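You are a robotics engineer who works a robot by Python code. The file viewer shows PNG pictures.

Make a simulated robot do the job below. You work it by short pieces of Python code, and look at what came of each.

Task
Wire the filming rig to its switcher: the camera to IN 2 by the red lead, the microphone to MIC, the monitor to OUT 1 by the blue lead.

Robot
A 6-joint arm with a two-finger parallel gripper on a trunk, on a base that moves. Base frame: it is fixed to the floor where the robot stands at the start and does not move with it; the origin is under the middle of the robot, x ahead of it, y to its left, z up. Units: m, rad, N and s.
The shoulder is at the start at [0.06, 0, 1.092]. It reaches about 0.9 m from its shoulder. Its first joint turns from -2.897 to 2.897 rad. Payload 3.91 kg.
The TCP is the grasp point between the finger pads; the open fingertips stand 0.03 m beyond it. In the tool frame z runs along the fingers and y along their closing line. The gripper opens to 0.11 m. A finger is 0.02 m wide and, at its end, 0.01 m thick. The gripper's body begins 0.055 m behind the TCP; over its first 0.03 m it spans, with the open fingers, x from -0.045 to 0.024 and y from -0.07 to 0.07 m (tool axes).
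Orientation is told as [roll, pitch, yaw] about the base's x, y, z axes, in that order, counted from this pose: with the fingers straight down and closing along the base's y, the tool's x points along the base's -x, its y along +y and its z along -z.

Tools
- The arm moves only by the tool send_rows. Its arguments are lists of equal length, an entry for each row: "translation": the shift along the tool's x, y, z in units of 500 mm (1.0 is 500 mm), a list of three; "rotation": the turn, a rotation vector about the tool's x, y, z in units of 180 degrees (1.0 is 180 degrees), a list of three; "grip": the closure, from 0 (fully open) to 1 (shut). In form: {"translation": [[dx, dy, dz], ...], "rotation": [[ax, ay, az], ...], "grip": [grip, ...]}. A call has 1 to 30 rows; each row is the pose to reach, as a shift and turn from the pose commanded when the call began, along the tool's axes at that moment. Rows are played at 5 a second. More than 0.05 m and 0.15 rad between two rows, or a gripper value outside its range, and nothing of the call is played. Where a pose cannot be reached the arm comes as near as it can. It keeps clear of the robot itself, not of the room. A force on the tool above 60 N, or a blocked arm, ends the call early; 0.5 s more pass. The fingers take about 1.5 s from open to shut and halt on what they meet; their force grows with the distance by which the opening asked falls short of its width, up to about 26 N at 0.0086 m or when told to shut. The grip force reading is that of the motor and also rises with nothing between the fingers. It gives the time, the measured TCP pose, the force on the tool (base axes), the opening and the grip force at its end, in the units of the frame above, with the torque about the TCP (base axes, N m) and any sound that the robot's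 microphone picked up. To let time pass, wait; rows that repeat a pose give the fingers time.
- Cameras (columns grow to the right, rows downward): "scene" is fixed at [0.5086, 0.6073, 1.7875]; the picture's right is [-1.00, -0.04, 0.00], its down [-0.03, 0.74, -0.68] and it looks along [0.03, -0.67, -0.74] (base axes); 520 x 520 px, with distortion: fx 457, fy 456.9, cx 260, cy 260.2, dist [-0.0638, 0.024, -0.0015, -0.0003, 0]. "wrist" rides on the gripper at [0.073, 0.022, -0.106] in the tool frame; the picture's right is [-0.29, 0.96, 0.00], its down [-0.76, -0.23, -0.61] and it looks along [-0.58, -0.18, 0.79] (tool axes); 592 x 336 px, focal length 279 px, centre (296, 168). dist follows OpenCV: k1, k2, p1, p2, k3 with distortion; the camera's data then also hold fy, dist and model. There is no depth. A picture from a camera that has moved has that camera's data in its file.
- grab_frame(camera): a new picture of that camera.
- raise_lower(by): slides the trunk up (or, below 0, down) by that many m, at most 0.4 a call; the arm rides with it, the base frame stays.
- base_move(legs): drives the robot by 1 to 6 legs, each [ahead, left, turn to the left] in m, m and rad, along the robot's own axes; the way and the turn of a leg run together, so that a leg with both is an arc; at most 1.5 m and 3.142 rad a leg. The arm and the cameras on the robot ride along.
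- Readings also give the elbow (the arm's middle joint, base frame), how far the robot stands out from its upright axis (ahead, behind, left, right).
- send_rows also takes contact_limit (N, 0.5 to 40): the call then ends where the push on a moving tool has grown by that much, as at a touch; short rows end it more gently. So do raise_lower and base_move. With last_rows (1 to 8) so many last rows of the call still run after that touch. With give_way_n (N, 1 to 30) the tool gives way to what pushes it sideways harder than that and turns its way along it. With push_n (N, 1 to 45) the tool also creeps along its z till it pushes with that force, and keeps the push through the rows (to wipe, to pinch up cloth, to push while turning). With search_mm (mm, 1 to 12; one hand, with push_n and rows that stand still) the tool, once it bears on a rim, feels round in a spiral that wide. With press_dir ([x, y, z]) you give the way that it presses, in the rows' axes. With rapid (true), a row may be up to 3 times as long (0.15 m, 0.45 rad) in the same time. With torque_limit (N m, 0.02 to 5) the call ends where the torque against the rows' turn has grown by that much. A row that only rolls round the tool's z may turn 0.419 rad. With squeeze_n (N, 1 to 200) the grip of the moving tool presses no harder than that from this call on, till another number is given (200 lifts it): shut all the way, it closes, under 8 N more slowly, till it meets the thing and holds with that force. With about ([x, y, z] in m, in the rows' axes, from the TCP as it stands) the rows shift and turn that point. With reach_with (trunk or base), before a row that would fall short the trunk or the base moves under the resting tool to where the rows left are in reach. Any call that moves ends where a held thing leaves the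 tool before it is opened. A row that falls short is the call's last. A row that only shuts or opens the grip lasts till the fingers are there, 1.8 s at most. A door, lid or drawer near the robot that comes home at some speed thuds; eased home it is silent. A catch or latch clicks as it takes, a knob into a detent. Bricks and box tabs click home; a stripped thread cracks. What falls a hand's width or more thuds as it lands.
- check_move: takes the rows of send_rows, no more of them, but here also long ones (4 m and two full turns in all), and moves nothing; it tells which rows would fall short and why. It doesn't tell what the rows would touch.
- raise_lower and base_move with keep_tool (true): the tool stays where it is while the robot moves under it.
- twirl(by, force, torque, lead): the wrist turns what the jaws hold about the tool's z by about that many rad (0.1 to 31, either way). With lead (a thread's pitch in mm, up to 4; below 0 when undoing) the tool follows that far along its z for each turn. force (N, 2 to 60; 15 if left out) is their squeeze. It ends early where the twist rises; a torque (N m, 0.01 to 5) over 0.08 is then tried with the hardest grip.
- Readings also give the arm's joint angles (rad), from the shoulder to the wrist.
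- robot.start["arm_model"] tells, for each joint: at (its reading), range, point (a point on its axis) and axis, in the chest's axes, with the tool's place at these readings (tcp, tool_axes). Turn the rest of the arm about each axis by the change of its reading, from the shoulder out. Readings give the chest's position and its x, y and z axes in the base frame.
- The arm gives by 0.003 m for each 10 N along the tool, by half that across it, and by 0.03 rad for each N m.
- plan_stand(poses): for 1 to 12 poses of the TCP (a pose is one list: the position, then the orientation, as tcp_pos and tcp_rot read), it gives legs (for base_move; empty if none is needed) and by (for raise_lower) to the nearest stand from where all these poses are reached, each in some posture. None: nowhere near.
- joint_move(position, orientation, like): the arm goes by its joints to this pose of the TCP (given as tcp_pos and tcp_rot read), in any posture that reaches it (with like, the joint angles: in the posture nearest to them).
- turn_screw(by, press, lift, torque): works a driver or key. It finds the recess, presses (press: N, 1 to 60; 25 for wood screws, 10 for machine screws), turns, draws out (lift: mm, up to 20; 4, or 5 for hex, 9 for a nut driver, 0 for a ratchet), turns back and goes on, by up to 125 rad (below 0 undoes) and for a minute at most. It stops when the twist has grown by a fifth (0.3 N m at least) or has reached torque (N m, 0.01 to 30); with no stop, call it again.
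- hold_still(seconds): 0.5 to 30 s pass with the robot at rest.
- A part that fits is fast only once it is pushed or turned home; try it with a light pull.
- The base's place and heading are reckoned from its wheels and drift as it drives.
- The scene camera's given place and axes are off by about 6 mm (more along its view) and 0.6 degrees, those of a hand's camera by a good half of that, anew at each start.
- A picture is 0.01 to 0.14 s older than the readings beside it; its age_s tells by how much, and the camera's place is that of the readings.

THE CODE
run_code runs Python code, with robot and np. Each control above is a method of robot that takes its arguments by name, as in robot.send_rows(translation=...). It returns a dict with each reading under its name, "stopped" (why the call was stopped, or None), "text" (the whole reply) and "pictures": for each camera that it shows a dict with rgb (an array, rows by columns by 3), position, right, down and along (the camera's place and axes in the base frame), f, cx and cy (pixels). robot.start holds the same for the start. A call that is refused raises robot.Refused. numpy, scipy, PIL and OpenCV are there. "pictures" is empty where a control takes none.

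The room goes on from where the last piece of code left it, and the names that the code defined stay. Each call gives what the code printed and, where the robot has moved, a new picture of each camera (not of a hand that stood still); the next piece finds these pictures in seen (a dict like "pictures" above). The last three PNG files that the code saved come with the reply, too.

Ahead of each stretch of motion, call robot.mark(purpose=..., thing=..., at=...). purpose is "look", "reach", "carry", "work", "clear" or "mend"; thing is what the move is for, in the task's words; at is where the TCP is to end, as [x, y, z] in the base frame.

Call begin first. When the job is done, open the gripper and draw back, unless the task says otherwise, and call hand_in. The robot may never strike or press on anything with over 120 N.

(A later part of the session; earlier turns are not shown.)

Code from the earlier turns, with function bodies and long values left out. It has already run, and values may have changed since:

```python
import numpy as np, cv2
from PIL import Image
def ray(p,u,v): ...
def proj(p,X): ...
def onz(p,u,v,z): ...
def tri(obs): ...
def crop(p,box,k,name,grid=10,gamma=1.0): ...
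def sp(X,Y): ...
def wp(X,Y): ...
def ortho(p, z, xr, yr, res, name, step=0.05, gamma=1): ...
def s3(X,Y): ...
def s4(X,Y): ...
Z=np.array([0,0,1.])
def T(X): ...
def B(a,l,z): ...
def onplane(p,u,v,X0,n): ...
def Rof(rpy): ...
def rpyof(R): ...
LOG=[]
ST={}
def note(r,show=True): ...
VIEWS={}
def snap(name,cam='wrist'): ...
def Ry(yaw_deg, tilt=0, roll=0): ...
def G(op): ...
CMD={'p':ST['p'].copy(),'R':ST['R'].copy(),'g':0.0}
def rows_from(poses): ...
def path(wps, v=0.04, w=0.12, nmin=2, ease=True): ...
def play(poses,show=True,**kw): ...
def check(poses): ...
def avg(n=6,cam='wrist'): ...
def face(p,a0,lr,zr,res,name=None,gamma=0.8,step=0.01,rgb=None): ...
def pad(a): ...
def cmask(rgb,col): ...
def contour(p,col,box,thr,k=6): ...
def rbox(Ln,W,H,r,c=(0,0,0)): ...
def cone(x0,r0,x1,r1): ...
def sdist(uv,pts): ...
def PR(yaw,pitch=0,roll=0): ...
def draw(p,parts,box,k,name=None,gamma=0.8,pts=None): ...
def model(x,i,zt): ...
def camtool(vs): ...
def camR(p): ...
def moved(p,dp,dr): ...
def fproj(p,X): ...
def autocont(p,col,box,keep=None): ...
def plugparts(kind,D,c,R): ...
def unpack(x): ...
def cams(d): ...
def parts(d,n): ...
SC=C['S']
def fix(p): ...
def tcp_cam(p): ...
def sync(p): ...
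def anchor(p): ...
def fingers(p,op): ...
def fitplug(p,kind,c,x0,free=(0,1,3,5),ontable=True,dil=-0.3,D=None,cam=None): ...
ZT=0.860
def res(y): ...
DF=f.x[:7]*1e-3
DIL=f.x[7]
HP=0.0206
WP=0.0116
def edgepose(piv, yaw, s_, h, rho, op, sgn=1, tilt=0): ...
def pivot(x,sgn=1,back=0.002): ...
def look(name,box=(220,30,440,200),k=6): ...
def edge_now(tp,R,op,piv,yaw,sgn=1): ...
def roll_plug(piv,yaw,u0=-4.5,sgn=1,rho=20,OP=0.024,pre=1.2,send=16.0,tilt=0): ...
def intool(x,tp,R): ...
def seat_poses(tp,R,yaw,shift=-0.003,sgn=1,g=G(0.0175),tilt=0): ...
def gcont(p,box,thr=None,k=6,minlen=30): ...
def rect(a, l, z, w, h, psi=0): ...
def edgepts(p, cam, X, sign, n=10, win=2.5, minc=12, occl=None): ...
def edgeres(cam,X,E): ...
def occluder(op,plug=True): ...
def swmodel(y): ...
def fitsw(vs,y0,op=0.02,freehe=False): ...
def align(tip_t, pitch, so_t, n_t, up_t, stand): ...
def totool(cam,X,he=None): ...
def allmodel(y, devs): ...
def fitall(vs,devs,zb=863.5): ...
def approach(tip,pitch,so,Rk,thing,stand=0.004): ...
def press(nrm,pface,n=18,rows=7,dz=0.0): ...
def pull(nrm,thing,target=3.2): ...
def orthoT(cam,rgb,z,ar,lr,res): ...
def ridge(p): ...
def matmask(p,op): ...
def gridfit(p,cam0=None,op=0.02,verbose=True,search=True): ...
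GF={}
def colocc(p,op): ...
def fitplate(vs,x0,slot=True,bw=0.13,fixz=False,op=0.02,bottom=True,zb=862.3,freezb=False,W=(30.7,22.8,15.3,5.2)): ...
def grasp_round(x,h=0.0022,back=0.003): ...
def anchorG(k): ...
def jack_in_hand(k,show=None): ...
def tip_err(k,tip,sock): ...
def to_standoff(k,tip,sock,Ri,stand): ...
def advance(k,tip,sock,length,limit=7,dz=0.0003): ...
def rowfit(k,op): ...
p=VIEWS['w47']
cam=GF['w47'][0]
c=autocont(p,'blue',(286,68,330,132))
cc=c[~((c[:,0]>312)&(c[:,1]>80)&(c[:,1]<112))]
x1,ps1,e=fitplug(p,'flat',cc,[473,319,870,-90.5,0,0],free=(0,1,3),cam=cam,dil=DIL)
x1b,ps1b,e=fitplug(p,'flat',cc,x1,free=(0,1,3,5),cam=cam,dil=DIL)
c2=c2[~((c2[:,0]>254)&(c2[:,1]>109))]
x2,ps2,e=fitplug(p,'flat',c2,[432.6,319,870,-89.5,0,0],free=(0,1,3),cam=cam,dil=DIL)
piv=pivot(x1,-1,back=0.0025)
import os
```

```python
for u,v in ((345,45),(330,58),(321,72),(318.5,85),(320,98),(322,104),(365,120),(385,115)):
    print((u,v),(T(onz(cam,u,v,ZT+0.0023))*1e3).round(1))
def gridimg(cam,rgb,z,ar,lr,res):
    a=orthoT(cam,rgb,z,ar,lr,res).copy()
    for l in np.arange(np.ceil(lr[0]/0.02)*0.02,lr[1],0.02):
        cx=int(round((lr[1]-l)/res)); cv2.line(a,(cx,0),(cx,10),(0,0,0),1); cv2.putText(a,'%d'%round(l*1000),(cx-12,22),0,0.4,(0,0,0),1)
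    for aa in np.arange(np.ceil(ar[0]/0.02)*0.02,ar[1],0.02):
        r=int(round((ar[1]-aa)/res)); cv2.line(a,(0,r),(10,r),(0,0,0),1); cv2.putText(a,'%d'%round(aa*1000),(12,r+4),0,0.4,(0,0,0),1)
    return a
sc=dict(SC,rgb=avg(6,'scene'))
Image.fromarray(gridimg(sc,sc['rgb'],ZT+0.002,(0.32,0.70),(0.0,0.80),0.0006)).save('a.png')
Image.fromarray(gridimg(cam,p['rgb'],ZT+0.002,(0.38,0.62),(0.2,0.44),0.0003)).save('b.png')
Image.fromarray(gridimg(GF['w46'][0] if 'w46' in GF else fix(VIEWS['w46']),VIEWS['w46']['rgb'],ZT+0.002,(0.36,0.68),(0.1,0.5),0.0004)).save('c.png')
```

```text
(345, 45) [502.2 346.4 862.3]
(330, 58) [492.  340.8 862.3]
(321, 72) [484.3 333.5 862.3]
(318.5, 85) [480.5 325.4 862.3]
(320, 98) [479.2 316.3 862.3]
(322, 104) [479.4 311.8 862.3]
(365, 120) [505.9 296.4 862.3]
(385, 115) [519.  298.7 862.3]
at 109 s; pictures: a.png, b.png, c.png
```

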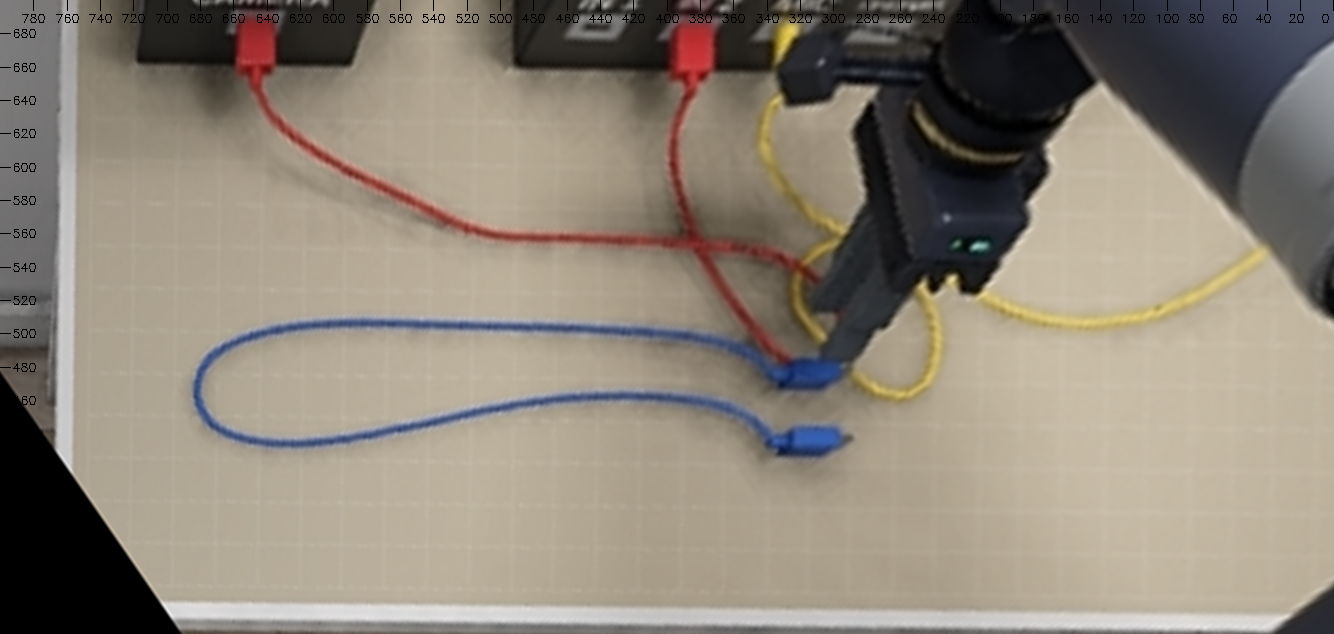

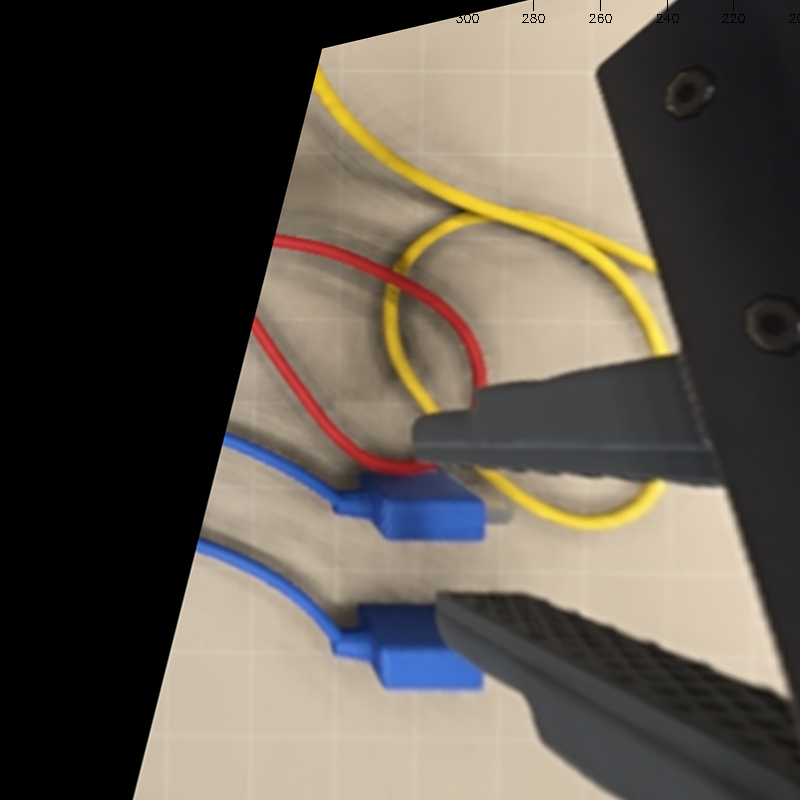

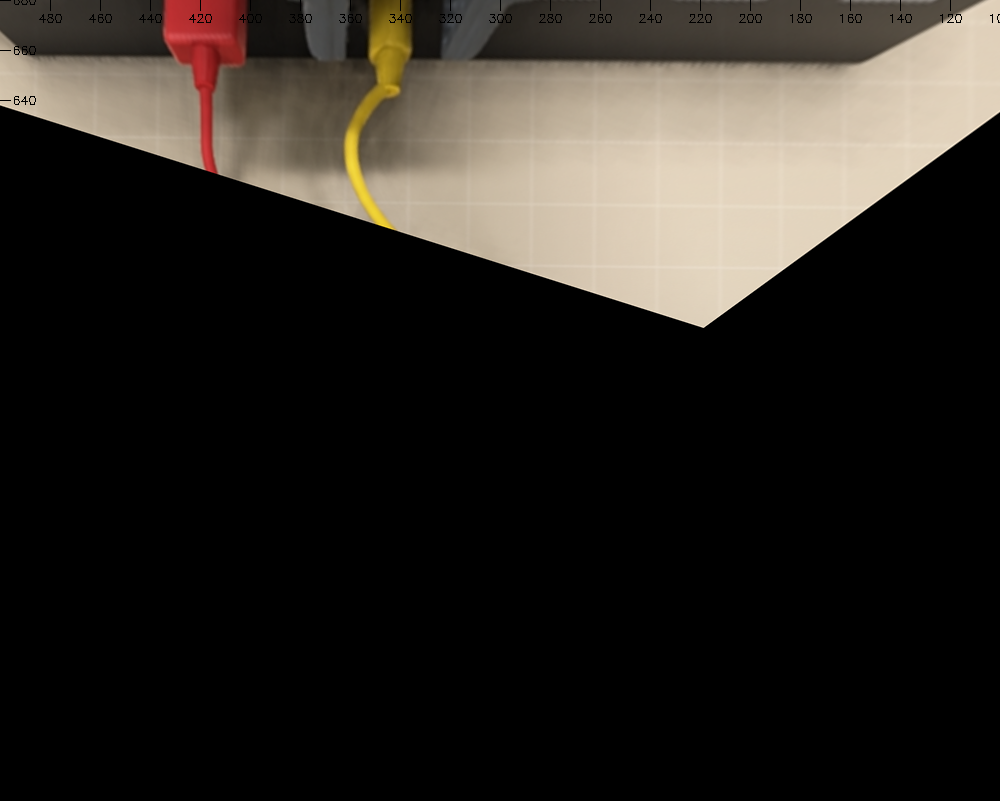

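```python
anchorG('w47')
Rp=Ry(-91)
pg=B(0.4731,0.3205,0.8985)
robot.mark(purpose='reach',thing='blue lead, first plug',at=pg.tolist())
ps=path([(pg+Z*0.019,Rp,G(0.024)),(pg,Rp,G(0.022))],v=0.015,w=0.09)
for q in ps:
    op=0.11*(1-q[2]); print((T(q[0]+q[1]@np.array([0,-(op/2+0.0005),0.030]))*1e3).round(1),(T(q[0]+q[1]@np.array([0,(op/2+0.0005),0.030]))*1e3).round(1))
r=play(ps+[(pg,Rp,G(0.0075))])
p,tp,R=look('w48')
```

```text
[469.2 323.5 907.4] [493.  323.2 899.9]
[464.2 322.4 904.2] [488.6 322.  898.5]
[460.9 321.5 899.6] [485.6 321.1 895.8]
[459.6 320.9 894. ] [484.5 320.5 892.1]
[460.6 320.7 887.5] [485.6 320.3 887.5]
[461.3 320.7 876.1] [484.9 320.3 876.1]
[461.6 320.7 868.5] [484.6 320.3 868.5]
t 111.3 T [0.4734 0.3206 0.8974] rot [-0.009  0.005 -2.159] F [ 0.8 -0.1 -1.1] Tq [ 0.06 -0.03 -0.01] open 0.0114 gf 10.2 stopped None
   joint angles: [-0.222, 0.424, 0.0, 1.883, 0.007, 0.84, 1.796] | joints allow a turn about the tool's z of: [1.222, -4.712]
cam tcp [0.4729 0.3212 0.8977] [-0.0054  0.0049 -2.1588] cmd [0.4731 0.3205 0.8985] [ 0.      0.     -2.1555]
at 111 s; pictures: scene, wrist, a.png
```

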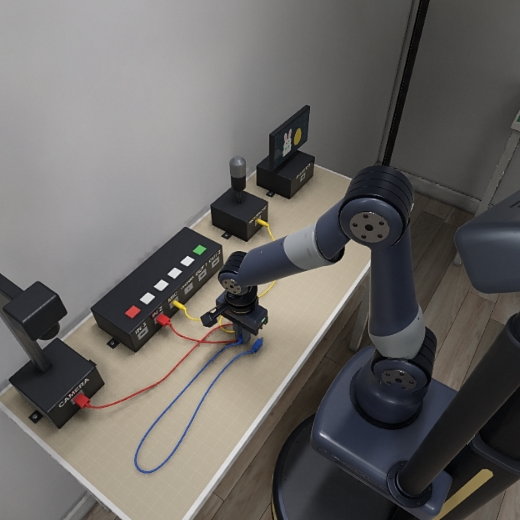

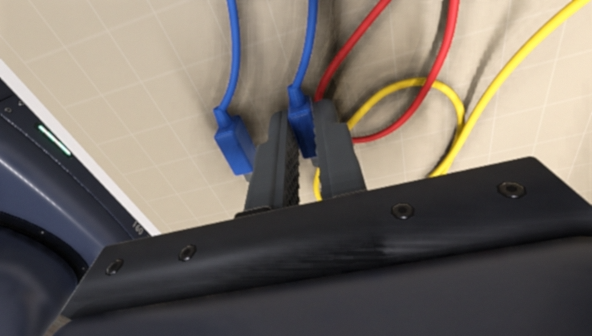

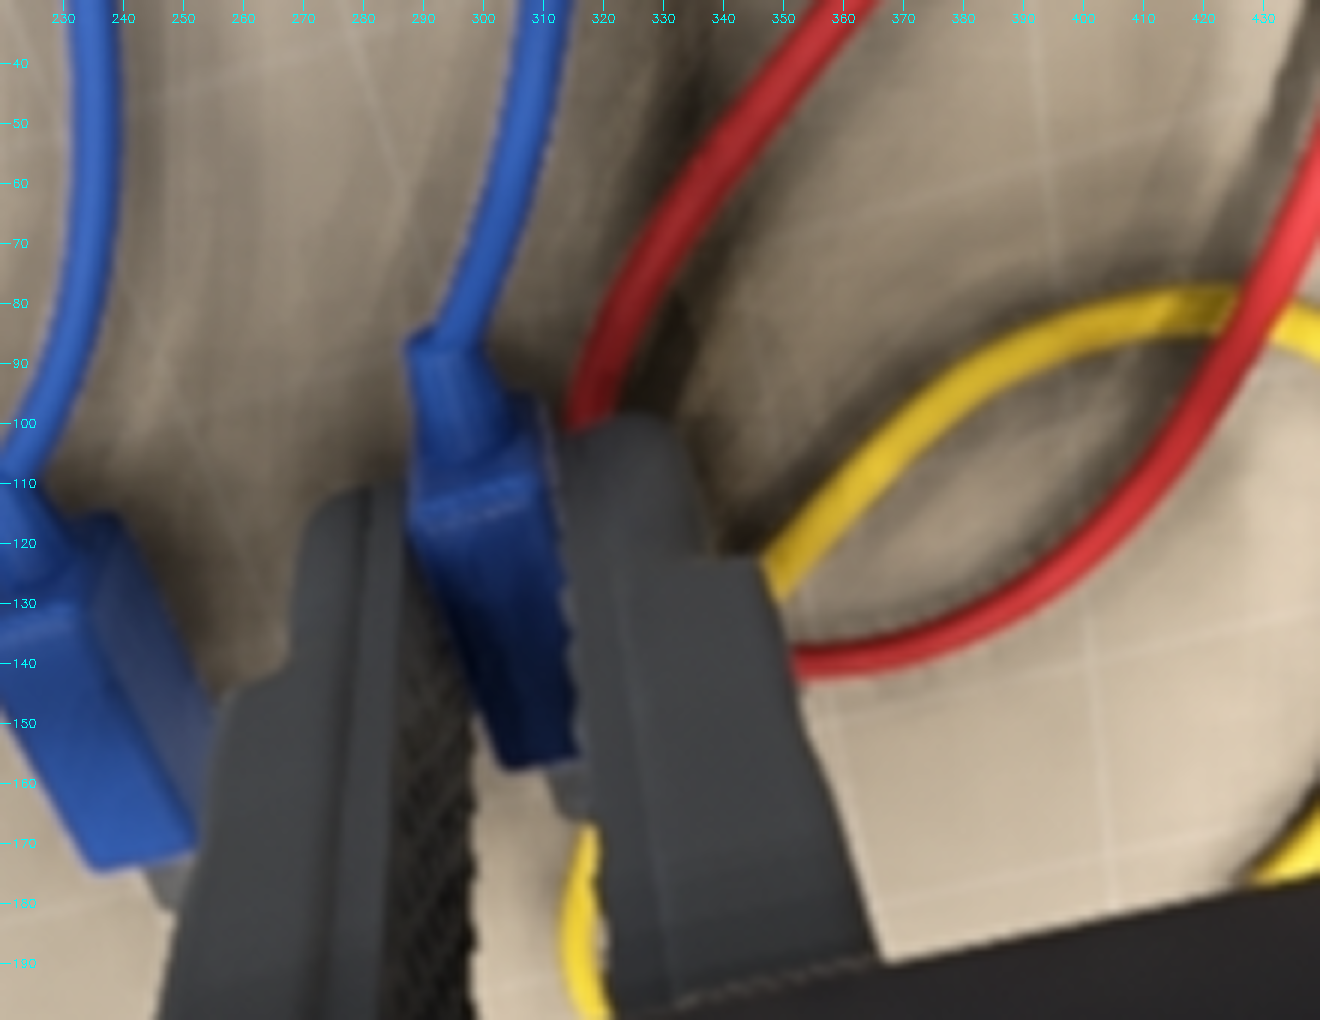

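```python
xn=np.array([440,213.5,870.7,-91,0,0]); pn=B(0.440,0.215,0.8980)
pivn=pivot(xn,1,back=0.0025)
check([edgepose(pivn,-91,-4.5,23,20,0.024,1)]+roll_plug(pivn,-91,sgn=1))
robot.mark(purpose='carry',thing='blue lead, first plug, to free mat to turn it flat',at=pn.tolist())
ps=path([(B(0.472,0.315,0.914),Rp,None),(B(0.460,0.265,0.917),Rp,None),(B(0.442,0.220,0.910),Rp,None),(pn,Rp,None)],v=0.02,w=0.09)
r=play(ps)
p,tp,R=look('w49')
```

```text
every row is in reach
t 113.2 T [0.4395 0.215  0.8972] rot [-0.011  0.006 -2.159] F [0.6 2.8 2.2] Tq [ 0.04 -0.03  0.  ] open 0.0113 gf 11.1 stopped None
   joint angles: [0.093, 0.34, 0.0, 2.009, 0.007, 0.799, 1.482] | joints allow a turn about the tool's z of: [1.396, -4.363]
cam tcp [0.4389 0.217  0.8967] [-0.008   0.0054 -2.158 ] cmd [0.44  0.215 0.898] [ 0.      0.     -2.1555]
at 113 s; pictures: scene, wrist, a.png
```

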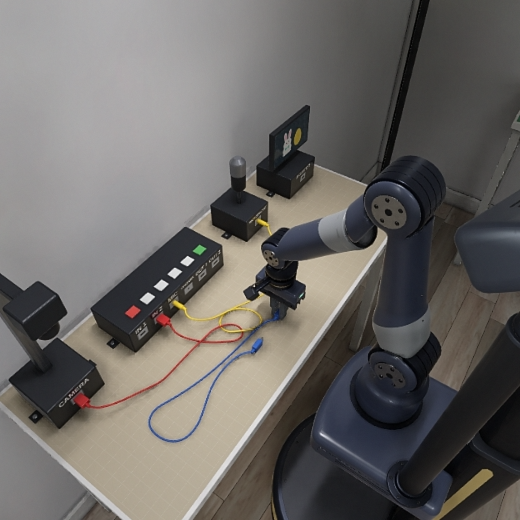

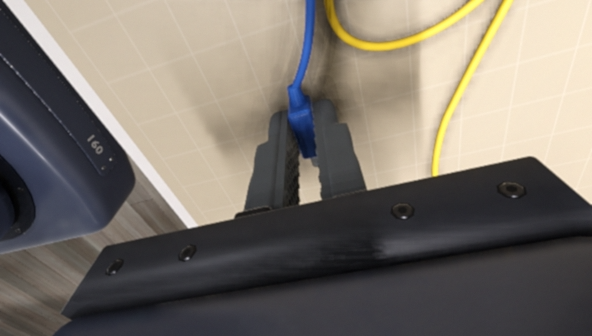

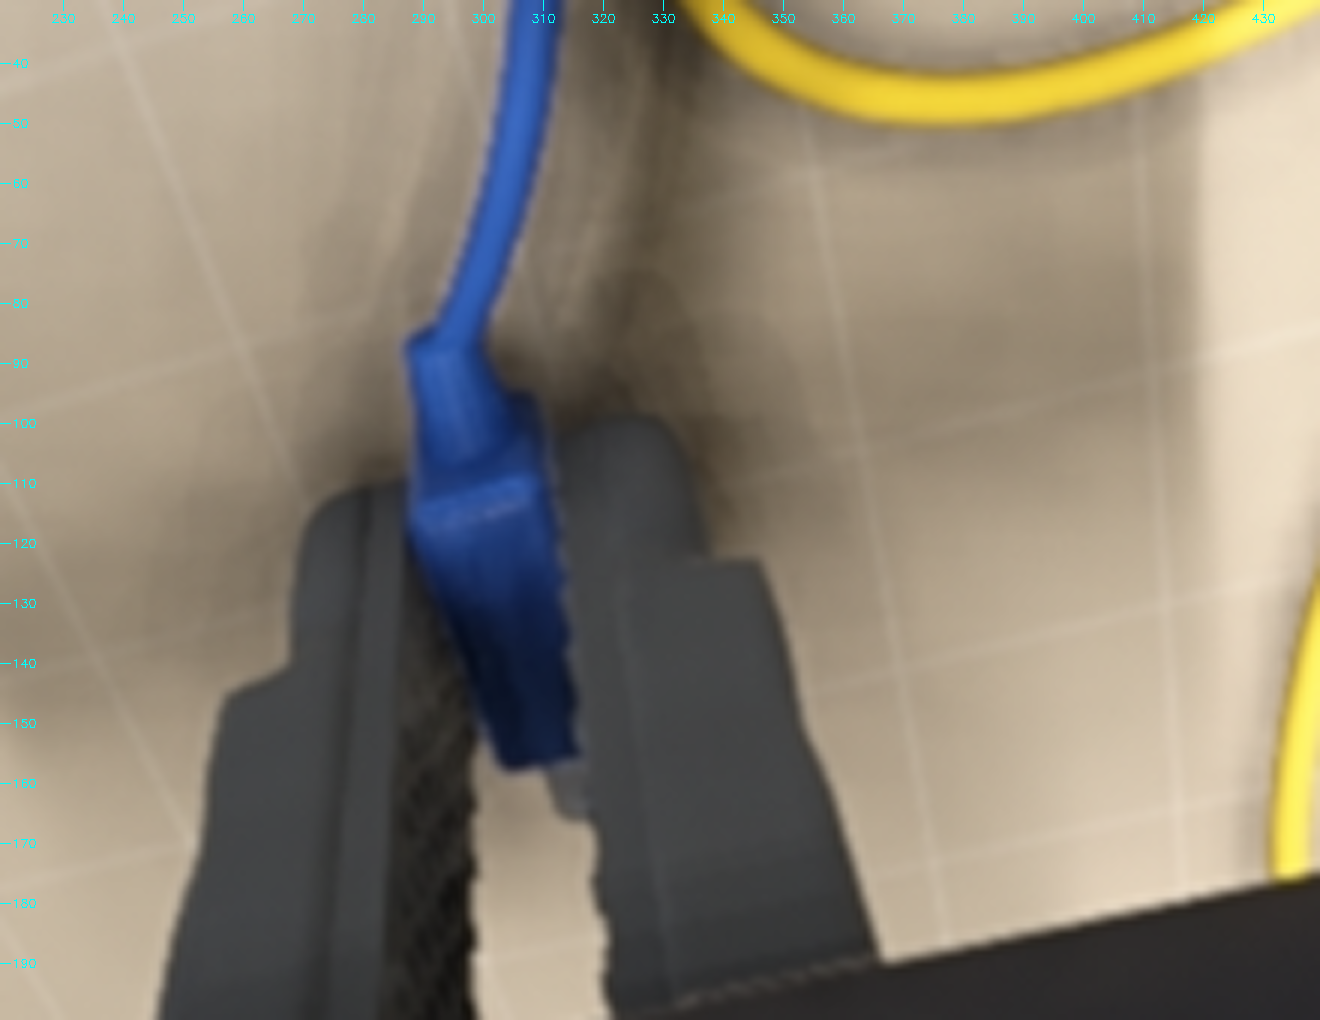

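```python
xn=np.array([439.2,214.7,870.7,-91,0,0]); pivn=pivot(xn,1,back=0.0025)
hov=edgepose(pivn,-91,-4.5,25,20,0.024,1)
robot.mark(purpose='reach',thing='blue lead, first plug, top edge',at=hov[0].tolist())
ps=[(CMD['p']+Z*0.0005,Rp,G(0.024))]+path([(pn+Z*0.017+B(-0.001,0,0),Ry(-91,0,3),G(0.024)),hov],v=0.012,w=0.09)
ps=[(a_,b_,G(0.024)) for a_,b_,_ in ps]
for q in ps:
    op=0.11*(1-q[2]); print((T(q[0]+q[1]@np.array([0,-(op/2+0.0005),0.030]))*1e3).round(1),(T(q[0]+q[1]@np.array([0,(op/2+0.0005),0.030]))*1e3).round(1))
```

```text
[427.5 215.2 868.5] [452.5 214.8 868.5]
[427.9 215.2 875.6] [452.9 214.8 876. ]
[428.1 215.2 884.4] [453.1 214.8 885.7]
[428.1 215.4 883.4] [452.8 215.  886.8]
[425.3 216.  881.9] [449.6 215.6 887.4]
[420.2 217.  878.8] [444.1 216.6 886.3]
[417.1 217.6 876.4] [440.5 217.2 885. ]
at 113 s; pictures: none, as the robot has not moved
```

```python
r=play(ps)
p,tp,R=look('w50'); GF['w50']=gridfit(p,op=0.024)
```

```text
t 115.9 T [0.418  0.2175 0.9088] rot [ 0.347  0.    -2.156] F [-0.  -0.5  0. ] Tq [0.   0.   0.02] open 0.0245 gf 0.1 stopped None
   joint angles: [0.112, 0.133, 0.0, 2.279, 0.099, 0.386, 1.379] | joints allow a turn about the tool's z of: [1.571, -4.363]
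cam tcp [0.4189 0.2192 0.9077] [ 3.4780e-01 -6.0000e-04 -2.1562e+00] cmd [0.4185 0.2176 0.9089] [ 0.3491  0.     -2.1555]
n 88 med 0.17 tcp [419.2 218.  908.2] d [ 0.4 -1.3  0.5] drot [ 1.9 -2.4  1.1] sd [0.1 0.1 0.1 0.8 0.4 0.3]
at 116 s; pictures: scene, wrist, a.png
```

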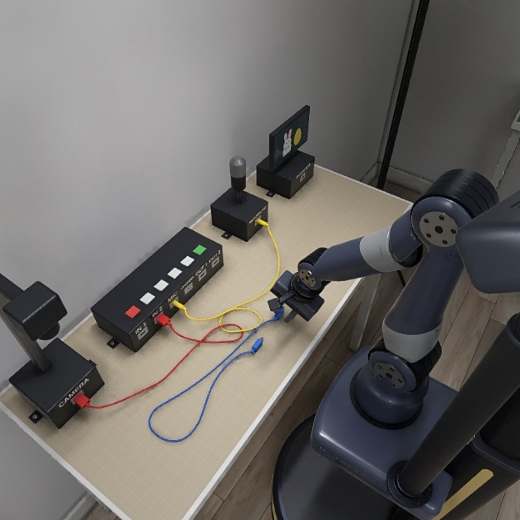

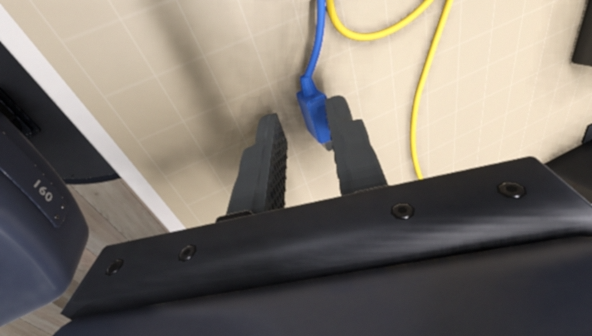

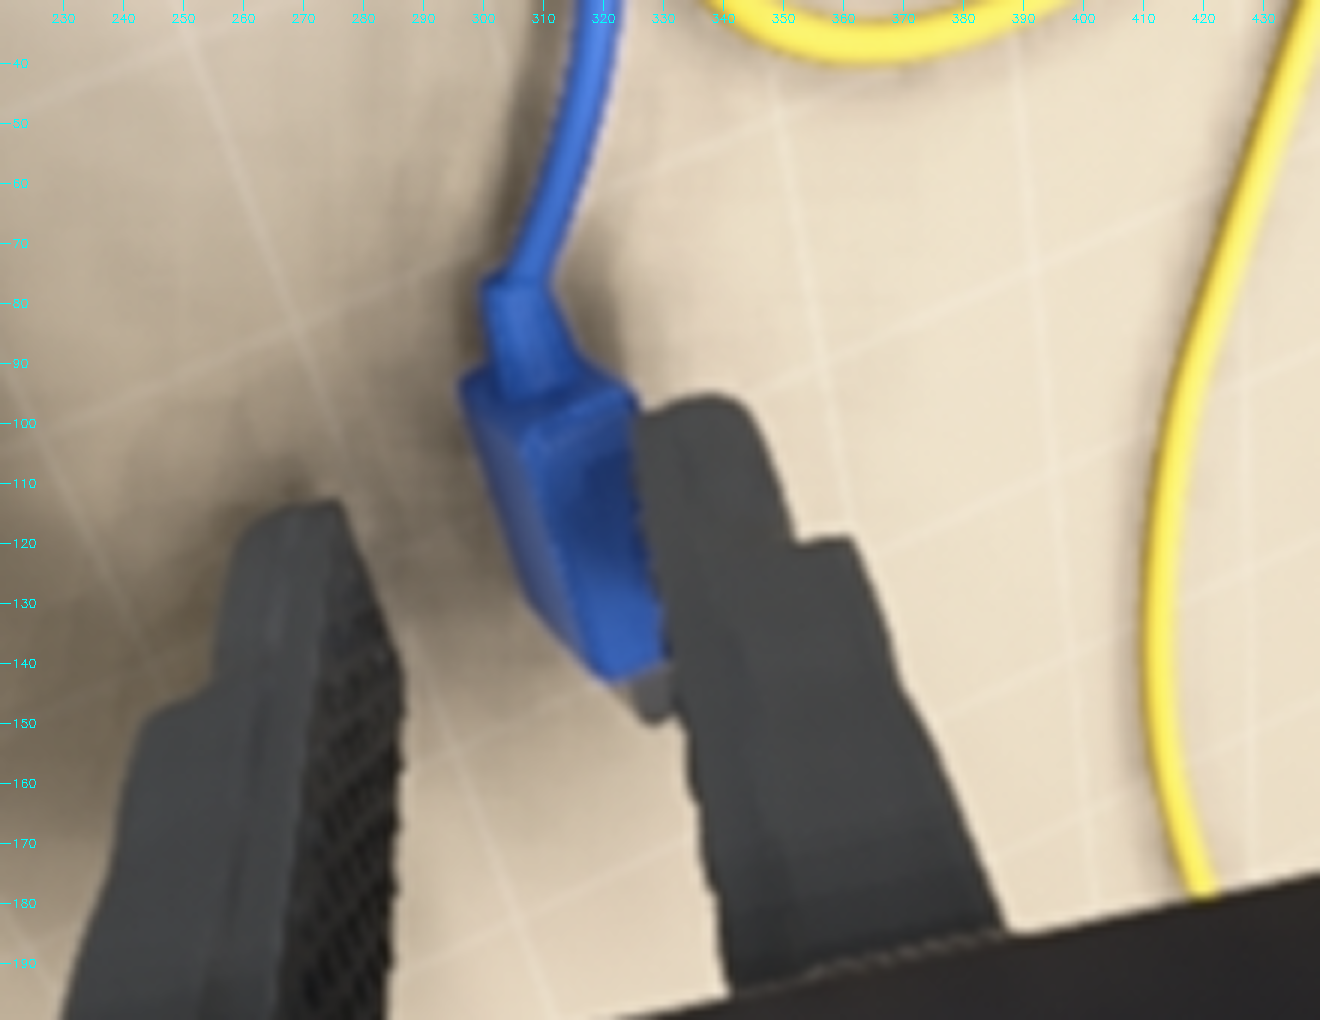

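```python
cam=GF['w50'][0]
c=autocont(p,'blue',(290,78,336,148)); c=c[~((c[:,0]>323)&(c[:,1]>97)&(c[:,1]<139))]
x1,ps1,e=fitplug(p,'flat',c,xn,free=(0,1,3),cam=cam,dil=DIL); print(x1.round(1),e)
draw(dict(cam,rgb=p['rgb']),ps1,np.array((270,55,360,160)),9,'a.png',pts=c); os.remove('_t.png')
piv=pivot(x1,1,back=0.0025); print(T(piv), edge_now(GF['w50'][1],GF['w50'][2],0.0245,piv,x1[3],1))
for q,r_ in LOG:
    if 0.0215<r_['opening']<0.0235: print(r_['clock'],(T(r_['tcp_pos'])*1e3).round(1),np.round(r_['tcp_rot'],3),r_['opening'],r_['grasp_force'],T(r_['contact_force']).round(1))
```

```text
[439.7 213.5 870.7 -88.6   0.    0. ] 0.15802879671406045
[0.44543196 0.2161795  0.86      ] [-3.91837513 24.41705524  1.53134475]
24.7 [ 581.7 -137.3  895.3] [ 3.480e-01  1.000e-03 -1.581e+00] 0.0226 15.2 [-2.5 -1.1  3.6]
49.0 [636.8 -99.1 896.4] [-0.002 -0.006 -1.644] 0.0229 0.3 [-0.  -0.1  0. ]
at 116 s; pictures: a.png
```

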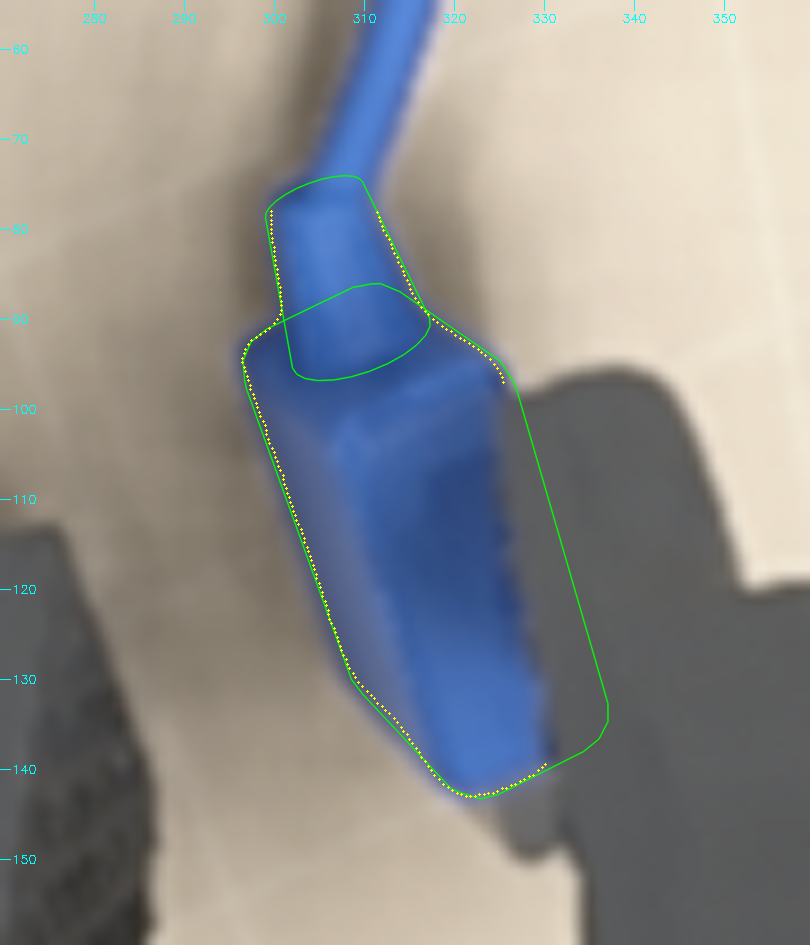

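```python
anchorG('w50'); yaw=x1[3]
ps=roll_plug(piv,yaw,sgn=1)
robot.mark(purpose='work',thing='blue lead, first plug: roll it flat and catch it',at=ps[-1][0].tolist())
r=play(ps,push_n=5,press_dir=(CMD['R'].T@-Z).tolist())
p,tp,R=look('w51')
```

```text
t 118.5 T [0.4389 0.2164 0.8962] rot [ 3.480e-01 -2.000e-03 -2.114e+00] F [-0.7 -0.9  2. ] Tq [0.   0.01 0.02] open 0.0221 gf 12.5 stopped None
   joint angles: [0.12, 0.225, 0.0, 2.232, 0.155, 0.342, 1.278] | joints allow a turn about the tool's z of: [1.745, -4.189]
cam tcp [0.4406 0.2174 0.8971] [ 3.4800e-01 -1.7000e-03 -2.1134e+00] cmd [0.4389 0.2164 0.8962] [ 3.480e-01 -2.000e-03 -2.114e+00]
at 119 s; pictures: scene, wrist, a.png
```

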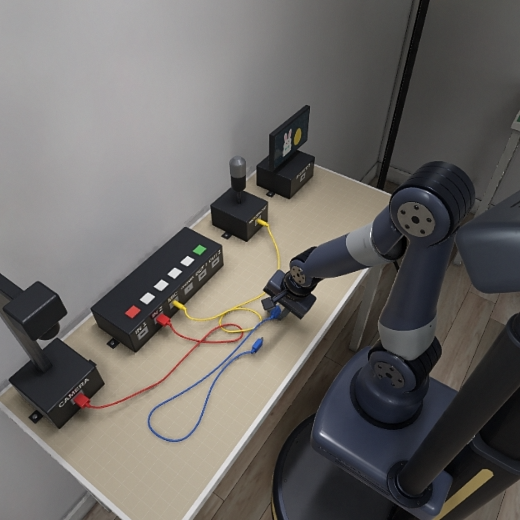

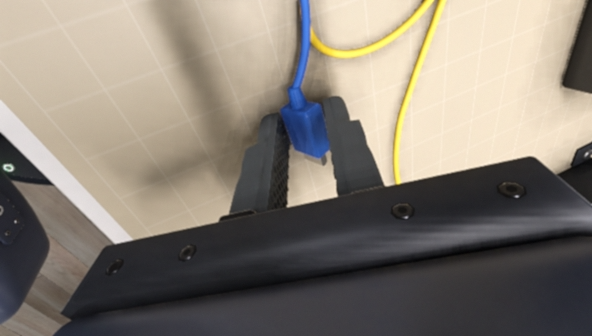

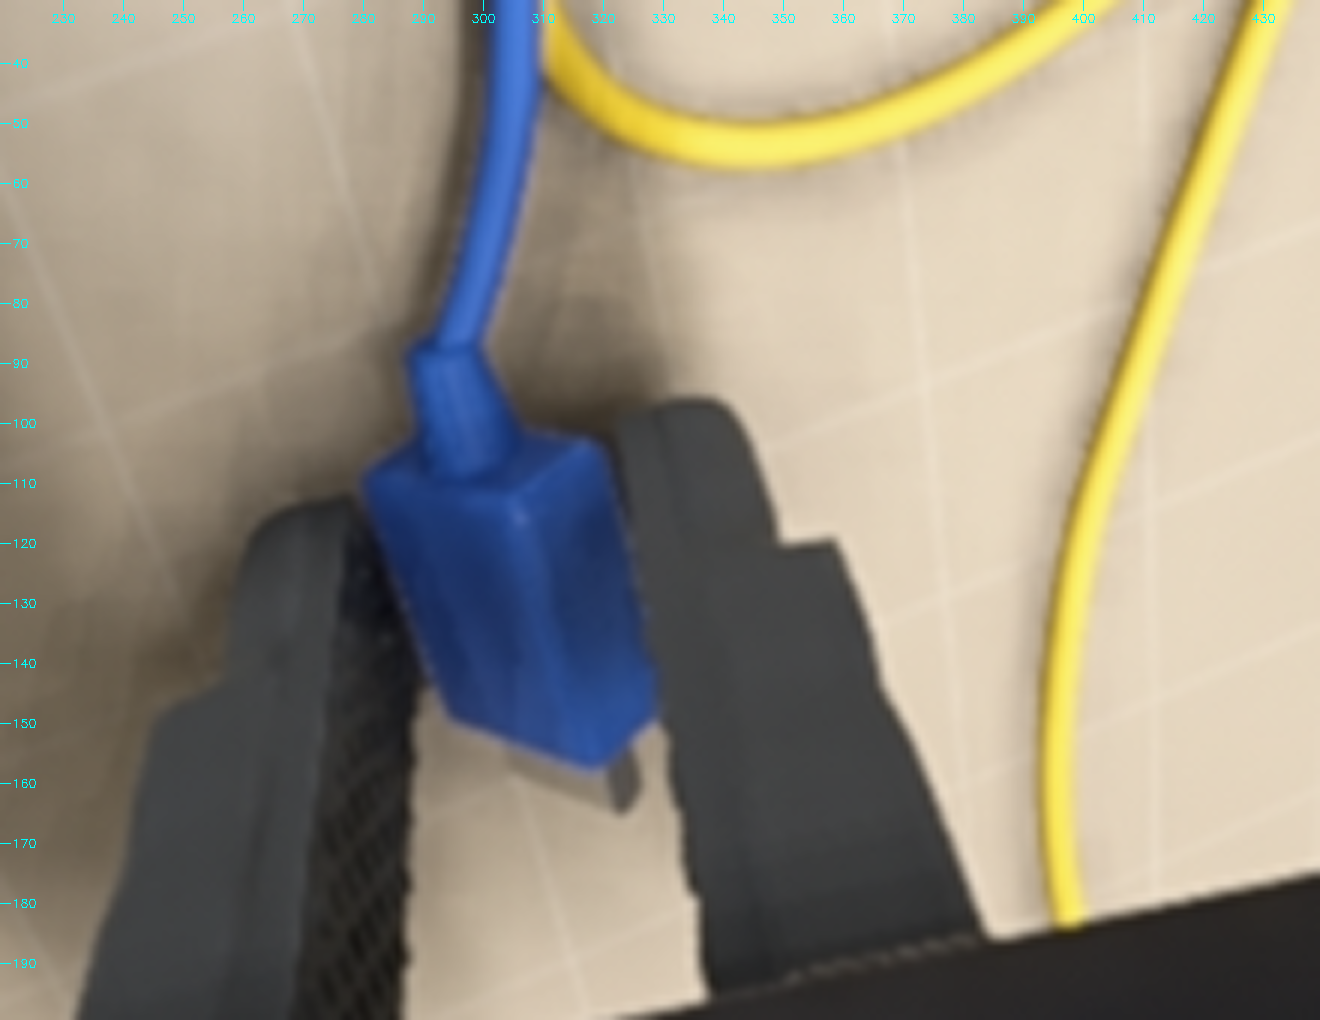

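```python
GF['w51']=gridfit(p,op=0.022); cam=GF['w51'][0]
c=autocont(p,'blue',(275,89,334,162))
for r0 in (-30,30,-50,50):
    x,psx,e=fitplug(p,'flat',c,[450,213.5,870,-88.6,0,r0],free=(0,1,2,3,5),ontable=False,cam=cam,dil=DIL); print(x.round(1),round(e,2),intool(x,GF['w51'][1],GF['w51'][2]))
    if r0==-30 or e<eb: xb,pb,eb=x,psx,e
x,psx,e=fitplug(p,'flat',c,xb,free=(0,1,3,5),ontable=True,cam=cam,dil=DIL); print(x.round(1),round(e,2),intool(x,GF['w51'][1],GF['w51'][2]))
draw(dict(cam,rgb=p['rgb']),pb+fingers(p,0.0221),np.array((255,75,355,175)),10,'a.png',pts=c); os.remove('_t.png')
for q,r_ in LOG[:30]: print(r_['clock'],(T(r_['tcp_pos'])*1e3).round(1),np.round(r_['tcp_rot'],3),r_['opening'],r_['grasp_force'],T(r_['contact_force']).round(1))
```

```text
n 79 med 0.17 tcp [440.  216.1 895.9] d [-0.6 -1.4 -1.2] drot [ 1.1 -2.9 -0.7] sd [0.1 0.1 0.1 0.9 0.3 0.4]
[448.9 214.3 871.5 -89.1   0.  -24.8] 0.29 (array([-2. , -0.1, 25.9]), array([ -0.4,   0.1, -44.9]))
[447.  221.4 880.6 -70.7   0.   20.5] 1.32 (array([ 5.2,  1.5, 16.8]), array([16.9, -6.1,  1.3]))
[448.9 214.3 871.5 -89.1   0.  -24.8] 0.29 (array([-2. , -0.1, 25.9]), array([ -0.4,   0.1, -44.9]))
[448.1 215.8 878.7 -86.6   0.   42.9] 1.04 (array([-0.4,  1.7, 18.9]), array([ 1.9, -0.7, 22.9]))
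[448.9 214.2 871.3 -89.1   0.  -25. ] 0.3 (array([-2.1, -0.1, 26.1]), array([ -0.4,   0.1, -45.1]))
4.8 [448.6 330.  967.7] [ 0.004  0.    -0.913] 0.11 0.2 [-0.4  0.6 -0.8]
9.2 [ 605.3 -136.9  948.6] [ 1.000e-03  2.000e-03 -1.571e+00] 0.0479 0.0 [0.  0.1 0.7]
10.2 [ 576.3 -138.8  903.2] [-1.00e-03  4.00e-03 -1.59e+00] 0.0479 0.1 [-0.1 -0.2  1. ]
11.0 [ 559.1 -148.9  911.5] [-1.00e-03  2.00e-03 -1.59e+00] 0.0479 0.1 [-0.2  0.6 -0.5]
12.2 [ 590.4 -128.3  914.6] [-1.000e-03 -1.000e-03 -1.598e+00] 0.0317 0.0 [-0.  -0.5  0.2]
13.8 [ 574.  -137.7  902.4] [-4.000e-03  1.000e-03 -1.621e+00] 0.0317 0.1 [-0.4 -0.9  0. ]
14.8 [ 591.8 -127.5  914.8] [-4.000e-03  1.000e-03 -1.621e+00] 0.0317 0.2 [-0.3  0.3  0.2]
16.7 [ 593.2 -127.2  911. ] [-4.000e-03  1.000e-03 -1.621e+00] 0.0317 0.1 [0.7 0.2 0.3]
18.6 [ 583.1 -132.6  910.5] [-0.007  0.    -1.619] 0.0319 1.0 [-1.8 -0.2  5.1]
20.5 [ 573.6 -138.6  889.6] [-1.00e-03  0.00e+00 -1.62e+00] 0.0316 0.1 [ 0.   2.  10.1]
21.8 [ 562.3 -147.6  906.7] [ 0.347 -0.004 -1.581] 0.0236 0.1 [-0.9  0.1  0.8]
24.7 [ 581.7 -137.3  895.3] [ 3.480e-01  1.000e-03 -1.581e+00] 0.0226 15.2 [-2.5 -1.1  3.6]
26.3 [ 590.  -131.2  889.9] [ 0.000e+00  1.000e-03 -1.579e+00] 0.0207 4.8 [-3.2 -0.  10.4]
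26.9 [ 590.5 -131.1  889.9] [-2.000e-03 -1.000e-03 -1.571e+00] 0.0197 23.8 [-3.6  1.5  5.3]
31.3 [587.4 289.8 963.2] [-0.001 -0.002 -0.565] 0.0199 24.1 [-0.4  0.3 -0.6]
33.0 [616.6 405.1 924.1] [ 0.004  0.001 -0.574] 0.0199 24.3 [ 0.6  0.  -0.3]
33.9 [627.3 404.6 926.3] [-0.006 -0.069 -0.583] 0.0199 23.9 [0.  0.4 0.1]
36.6 [632.8 404.  927.6] [-0.009 -0.063 -0.585] 0.0199 24.0 [-2.  -0.4  2.1]
38.2 [637.8 403.7 927.4] [-0.008 -0.053 -0.581] 0.0199 24.1 [-16.5  -0.7   1.8]
38.8 [637.6 403.7 927.2] [-0.005 -0.061 -0.581] 0.0199 23.8 [-10.1   2.    2.8]
40.2 [637.4 403.7 927.1] [-0.005 -0.068 -0.584] 0.0199 24.5 [-2.8  0.3  2.5]
40.9 [637.3 403.7 926.9] [-0.004 -0.078 -0.585] 0.0199 24.5 [ 4.1 -0.6  1. ]
41.6 [638.7 404.8 926.3] [-0.011 -0.069 -0.585] 0.036 0.1 [-1.   0.4  0.1]
46.2 [ 600.8 -122.3  943.9] [ 3.500e-01 -1.000e-03 -1.581e+00] 0.0237 0.1 [-0.8 -0.1  0.1]
47.9 [637.2 -99.2 896.5] [ 0.004  0.008 -1.643] 0.0358 0.0 [-0.8 -0.6  0.3]
49.0 [636.8 -99.1 896.4] [-0.002 -0.006 -1.644] 0.0229 0.3 [-0.  -0.1  0. ]
50.3 [636.1 -97.9 889.3] [-0.006 -0.011 -1.644] 0.0208 5.6 [-0.7 -0.4  5.3]
50.8 [636.3 -98.1 889.3] [-0.004 -0.011 -1.644] 0.0202 24.2 [0.6 1.5 4.4]
56.3 [ 568.4  498.2 1024.5] [ 0.     0.003 -0.586] 0.0202 24.3 [ 0.4 -0.2 -0.2]
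60.1 [615.9 651.2 928.4] [ 0.004 -0.005 -0.575] 0.0202 23.8 [-0.6 -0.3  0.7]
at 119 s; pictures: a.png
```

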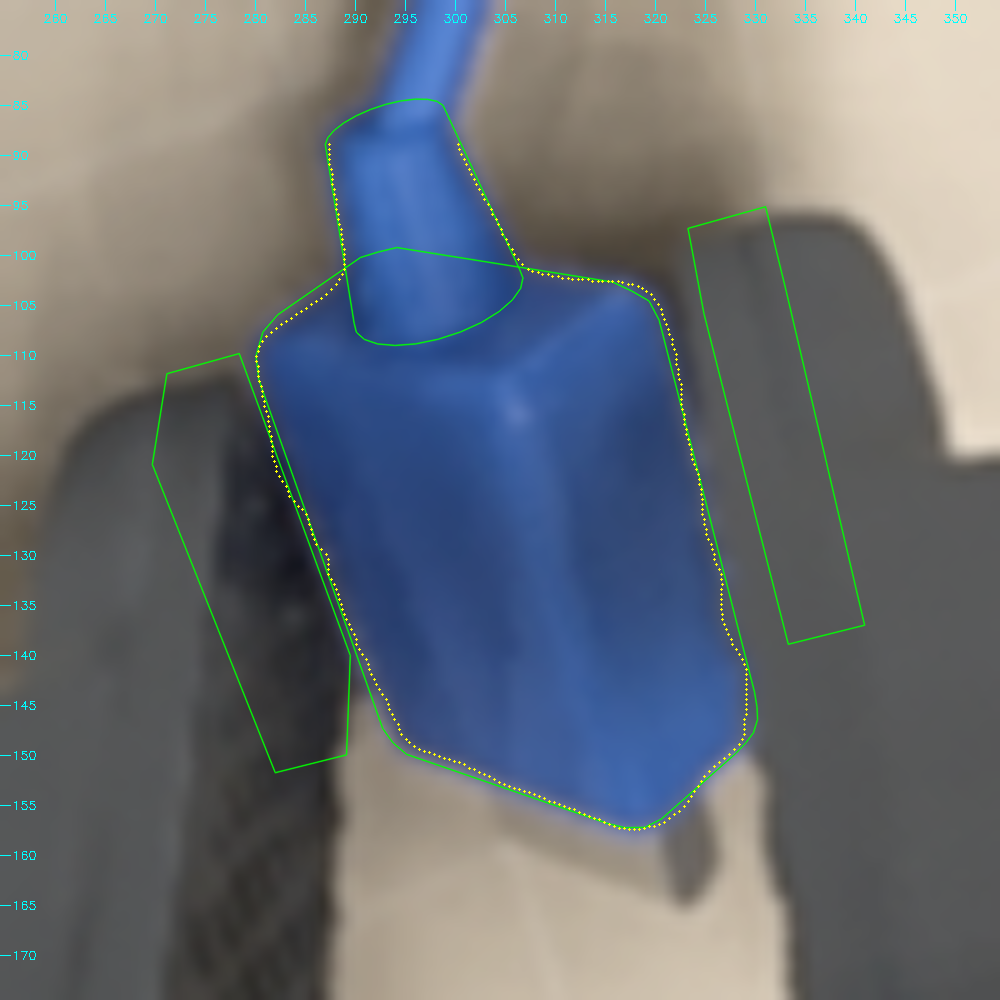

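```python
anchorG('w51')
body=pb[0]; low=body[body[:,2]<body[:,2].min()+0.0002].mean(0); print('low',(T(low)*1e3).round(1))
Q=low.copy(); Q[2]=ZT+0.0015
tp0,R0n=CMD['p'].copy(),CMD['R'].copy(); rel=R0n.T@(tp0-Q); yaw=-88.8
ps=[]
for rho,dz in ((17,0.8),(11,1),(4,1),(0,0.3),(0,-1.0),(0,-2.2),(0,-3.2)):
    Rk=Ry(yaw,0,rho); ps.append((Q+Rk@rel+Z*dz*1e-3,Rk,G(0.0175)))
for q in ps: print((T(q[0])*1e3).round(1))
robot.mark(purpose='work',thing='blue lead, first plug: press it flat in the fingers',at=ps[-1][0].tolist())
r=play(ps,squeeze_n=3)
p,tp,R=look('w52'); GF['w52']=gridfit(p,op=0.022); cam=GF['w52'][0]
```

```text
low [448.5 214.3 860.3]
[441.8 216.1 897.1]
[445.5 216.2 897.8]
[449.8 216.2 897.9]
[452.3 216.3 897. ]
[452.3 216.3 895.7]
[452.3 216.3 894.5]
[452.3 216.3 893.5]
t 120.4 T [0.4517 0.2162 0.8931] rot [-0.009  0.003 -2.119] F [ 0.4 -0.4  1.4] Tq [ 0.05  0.02 -0.03] open 0.0167 gf 0.0 stopped stopped in row 7: the held thing left the tool; the commanded pose is now the measured one
   joint angles: [0.082, 0.377, 0.0, 1.972, 0.0, 0.801, 1.454] | joints allow a turn about the tool's z of: [1.571, -4.363] | stopped in row 7: the held thing left the tool; the commanded pose is now the measured one
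cam tcp [0.453  0.2164 0.8942] [-8.2000e-03  1.6000e-03 -2.1174e+00] cmd [0.4517 0.2162 0.8931] [-0.009  0.003 -2.119]
n 49 med 0.17 tcp [452.5 216.1 893.9] d [-0.5 -0.3 -0.3] drot [-3.1 -1.9  2.9] sd [0.1 0.2 0.  1.2 0.5 0.4]
at 120 s; pictures: scene, wrist, a.png
```

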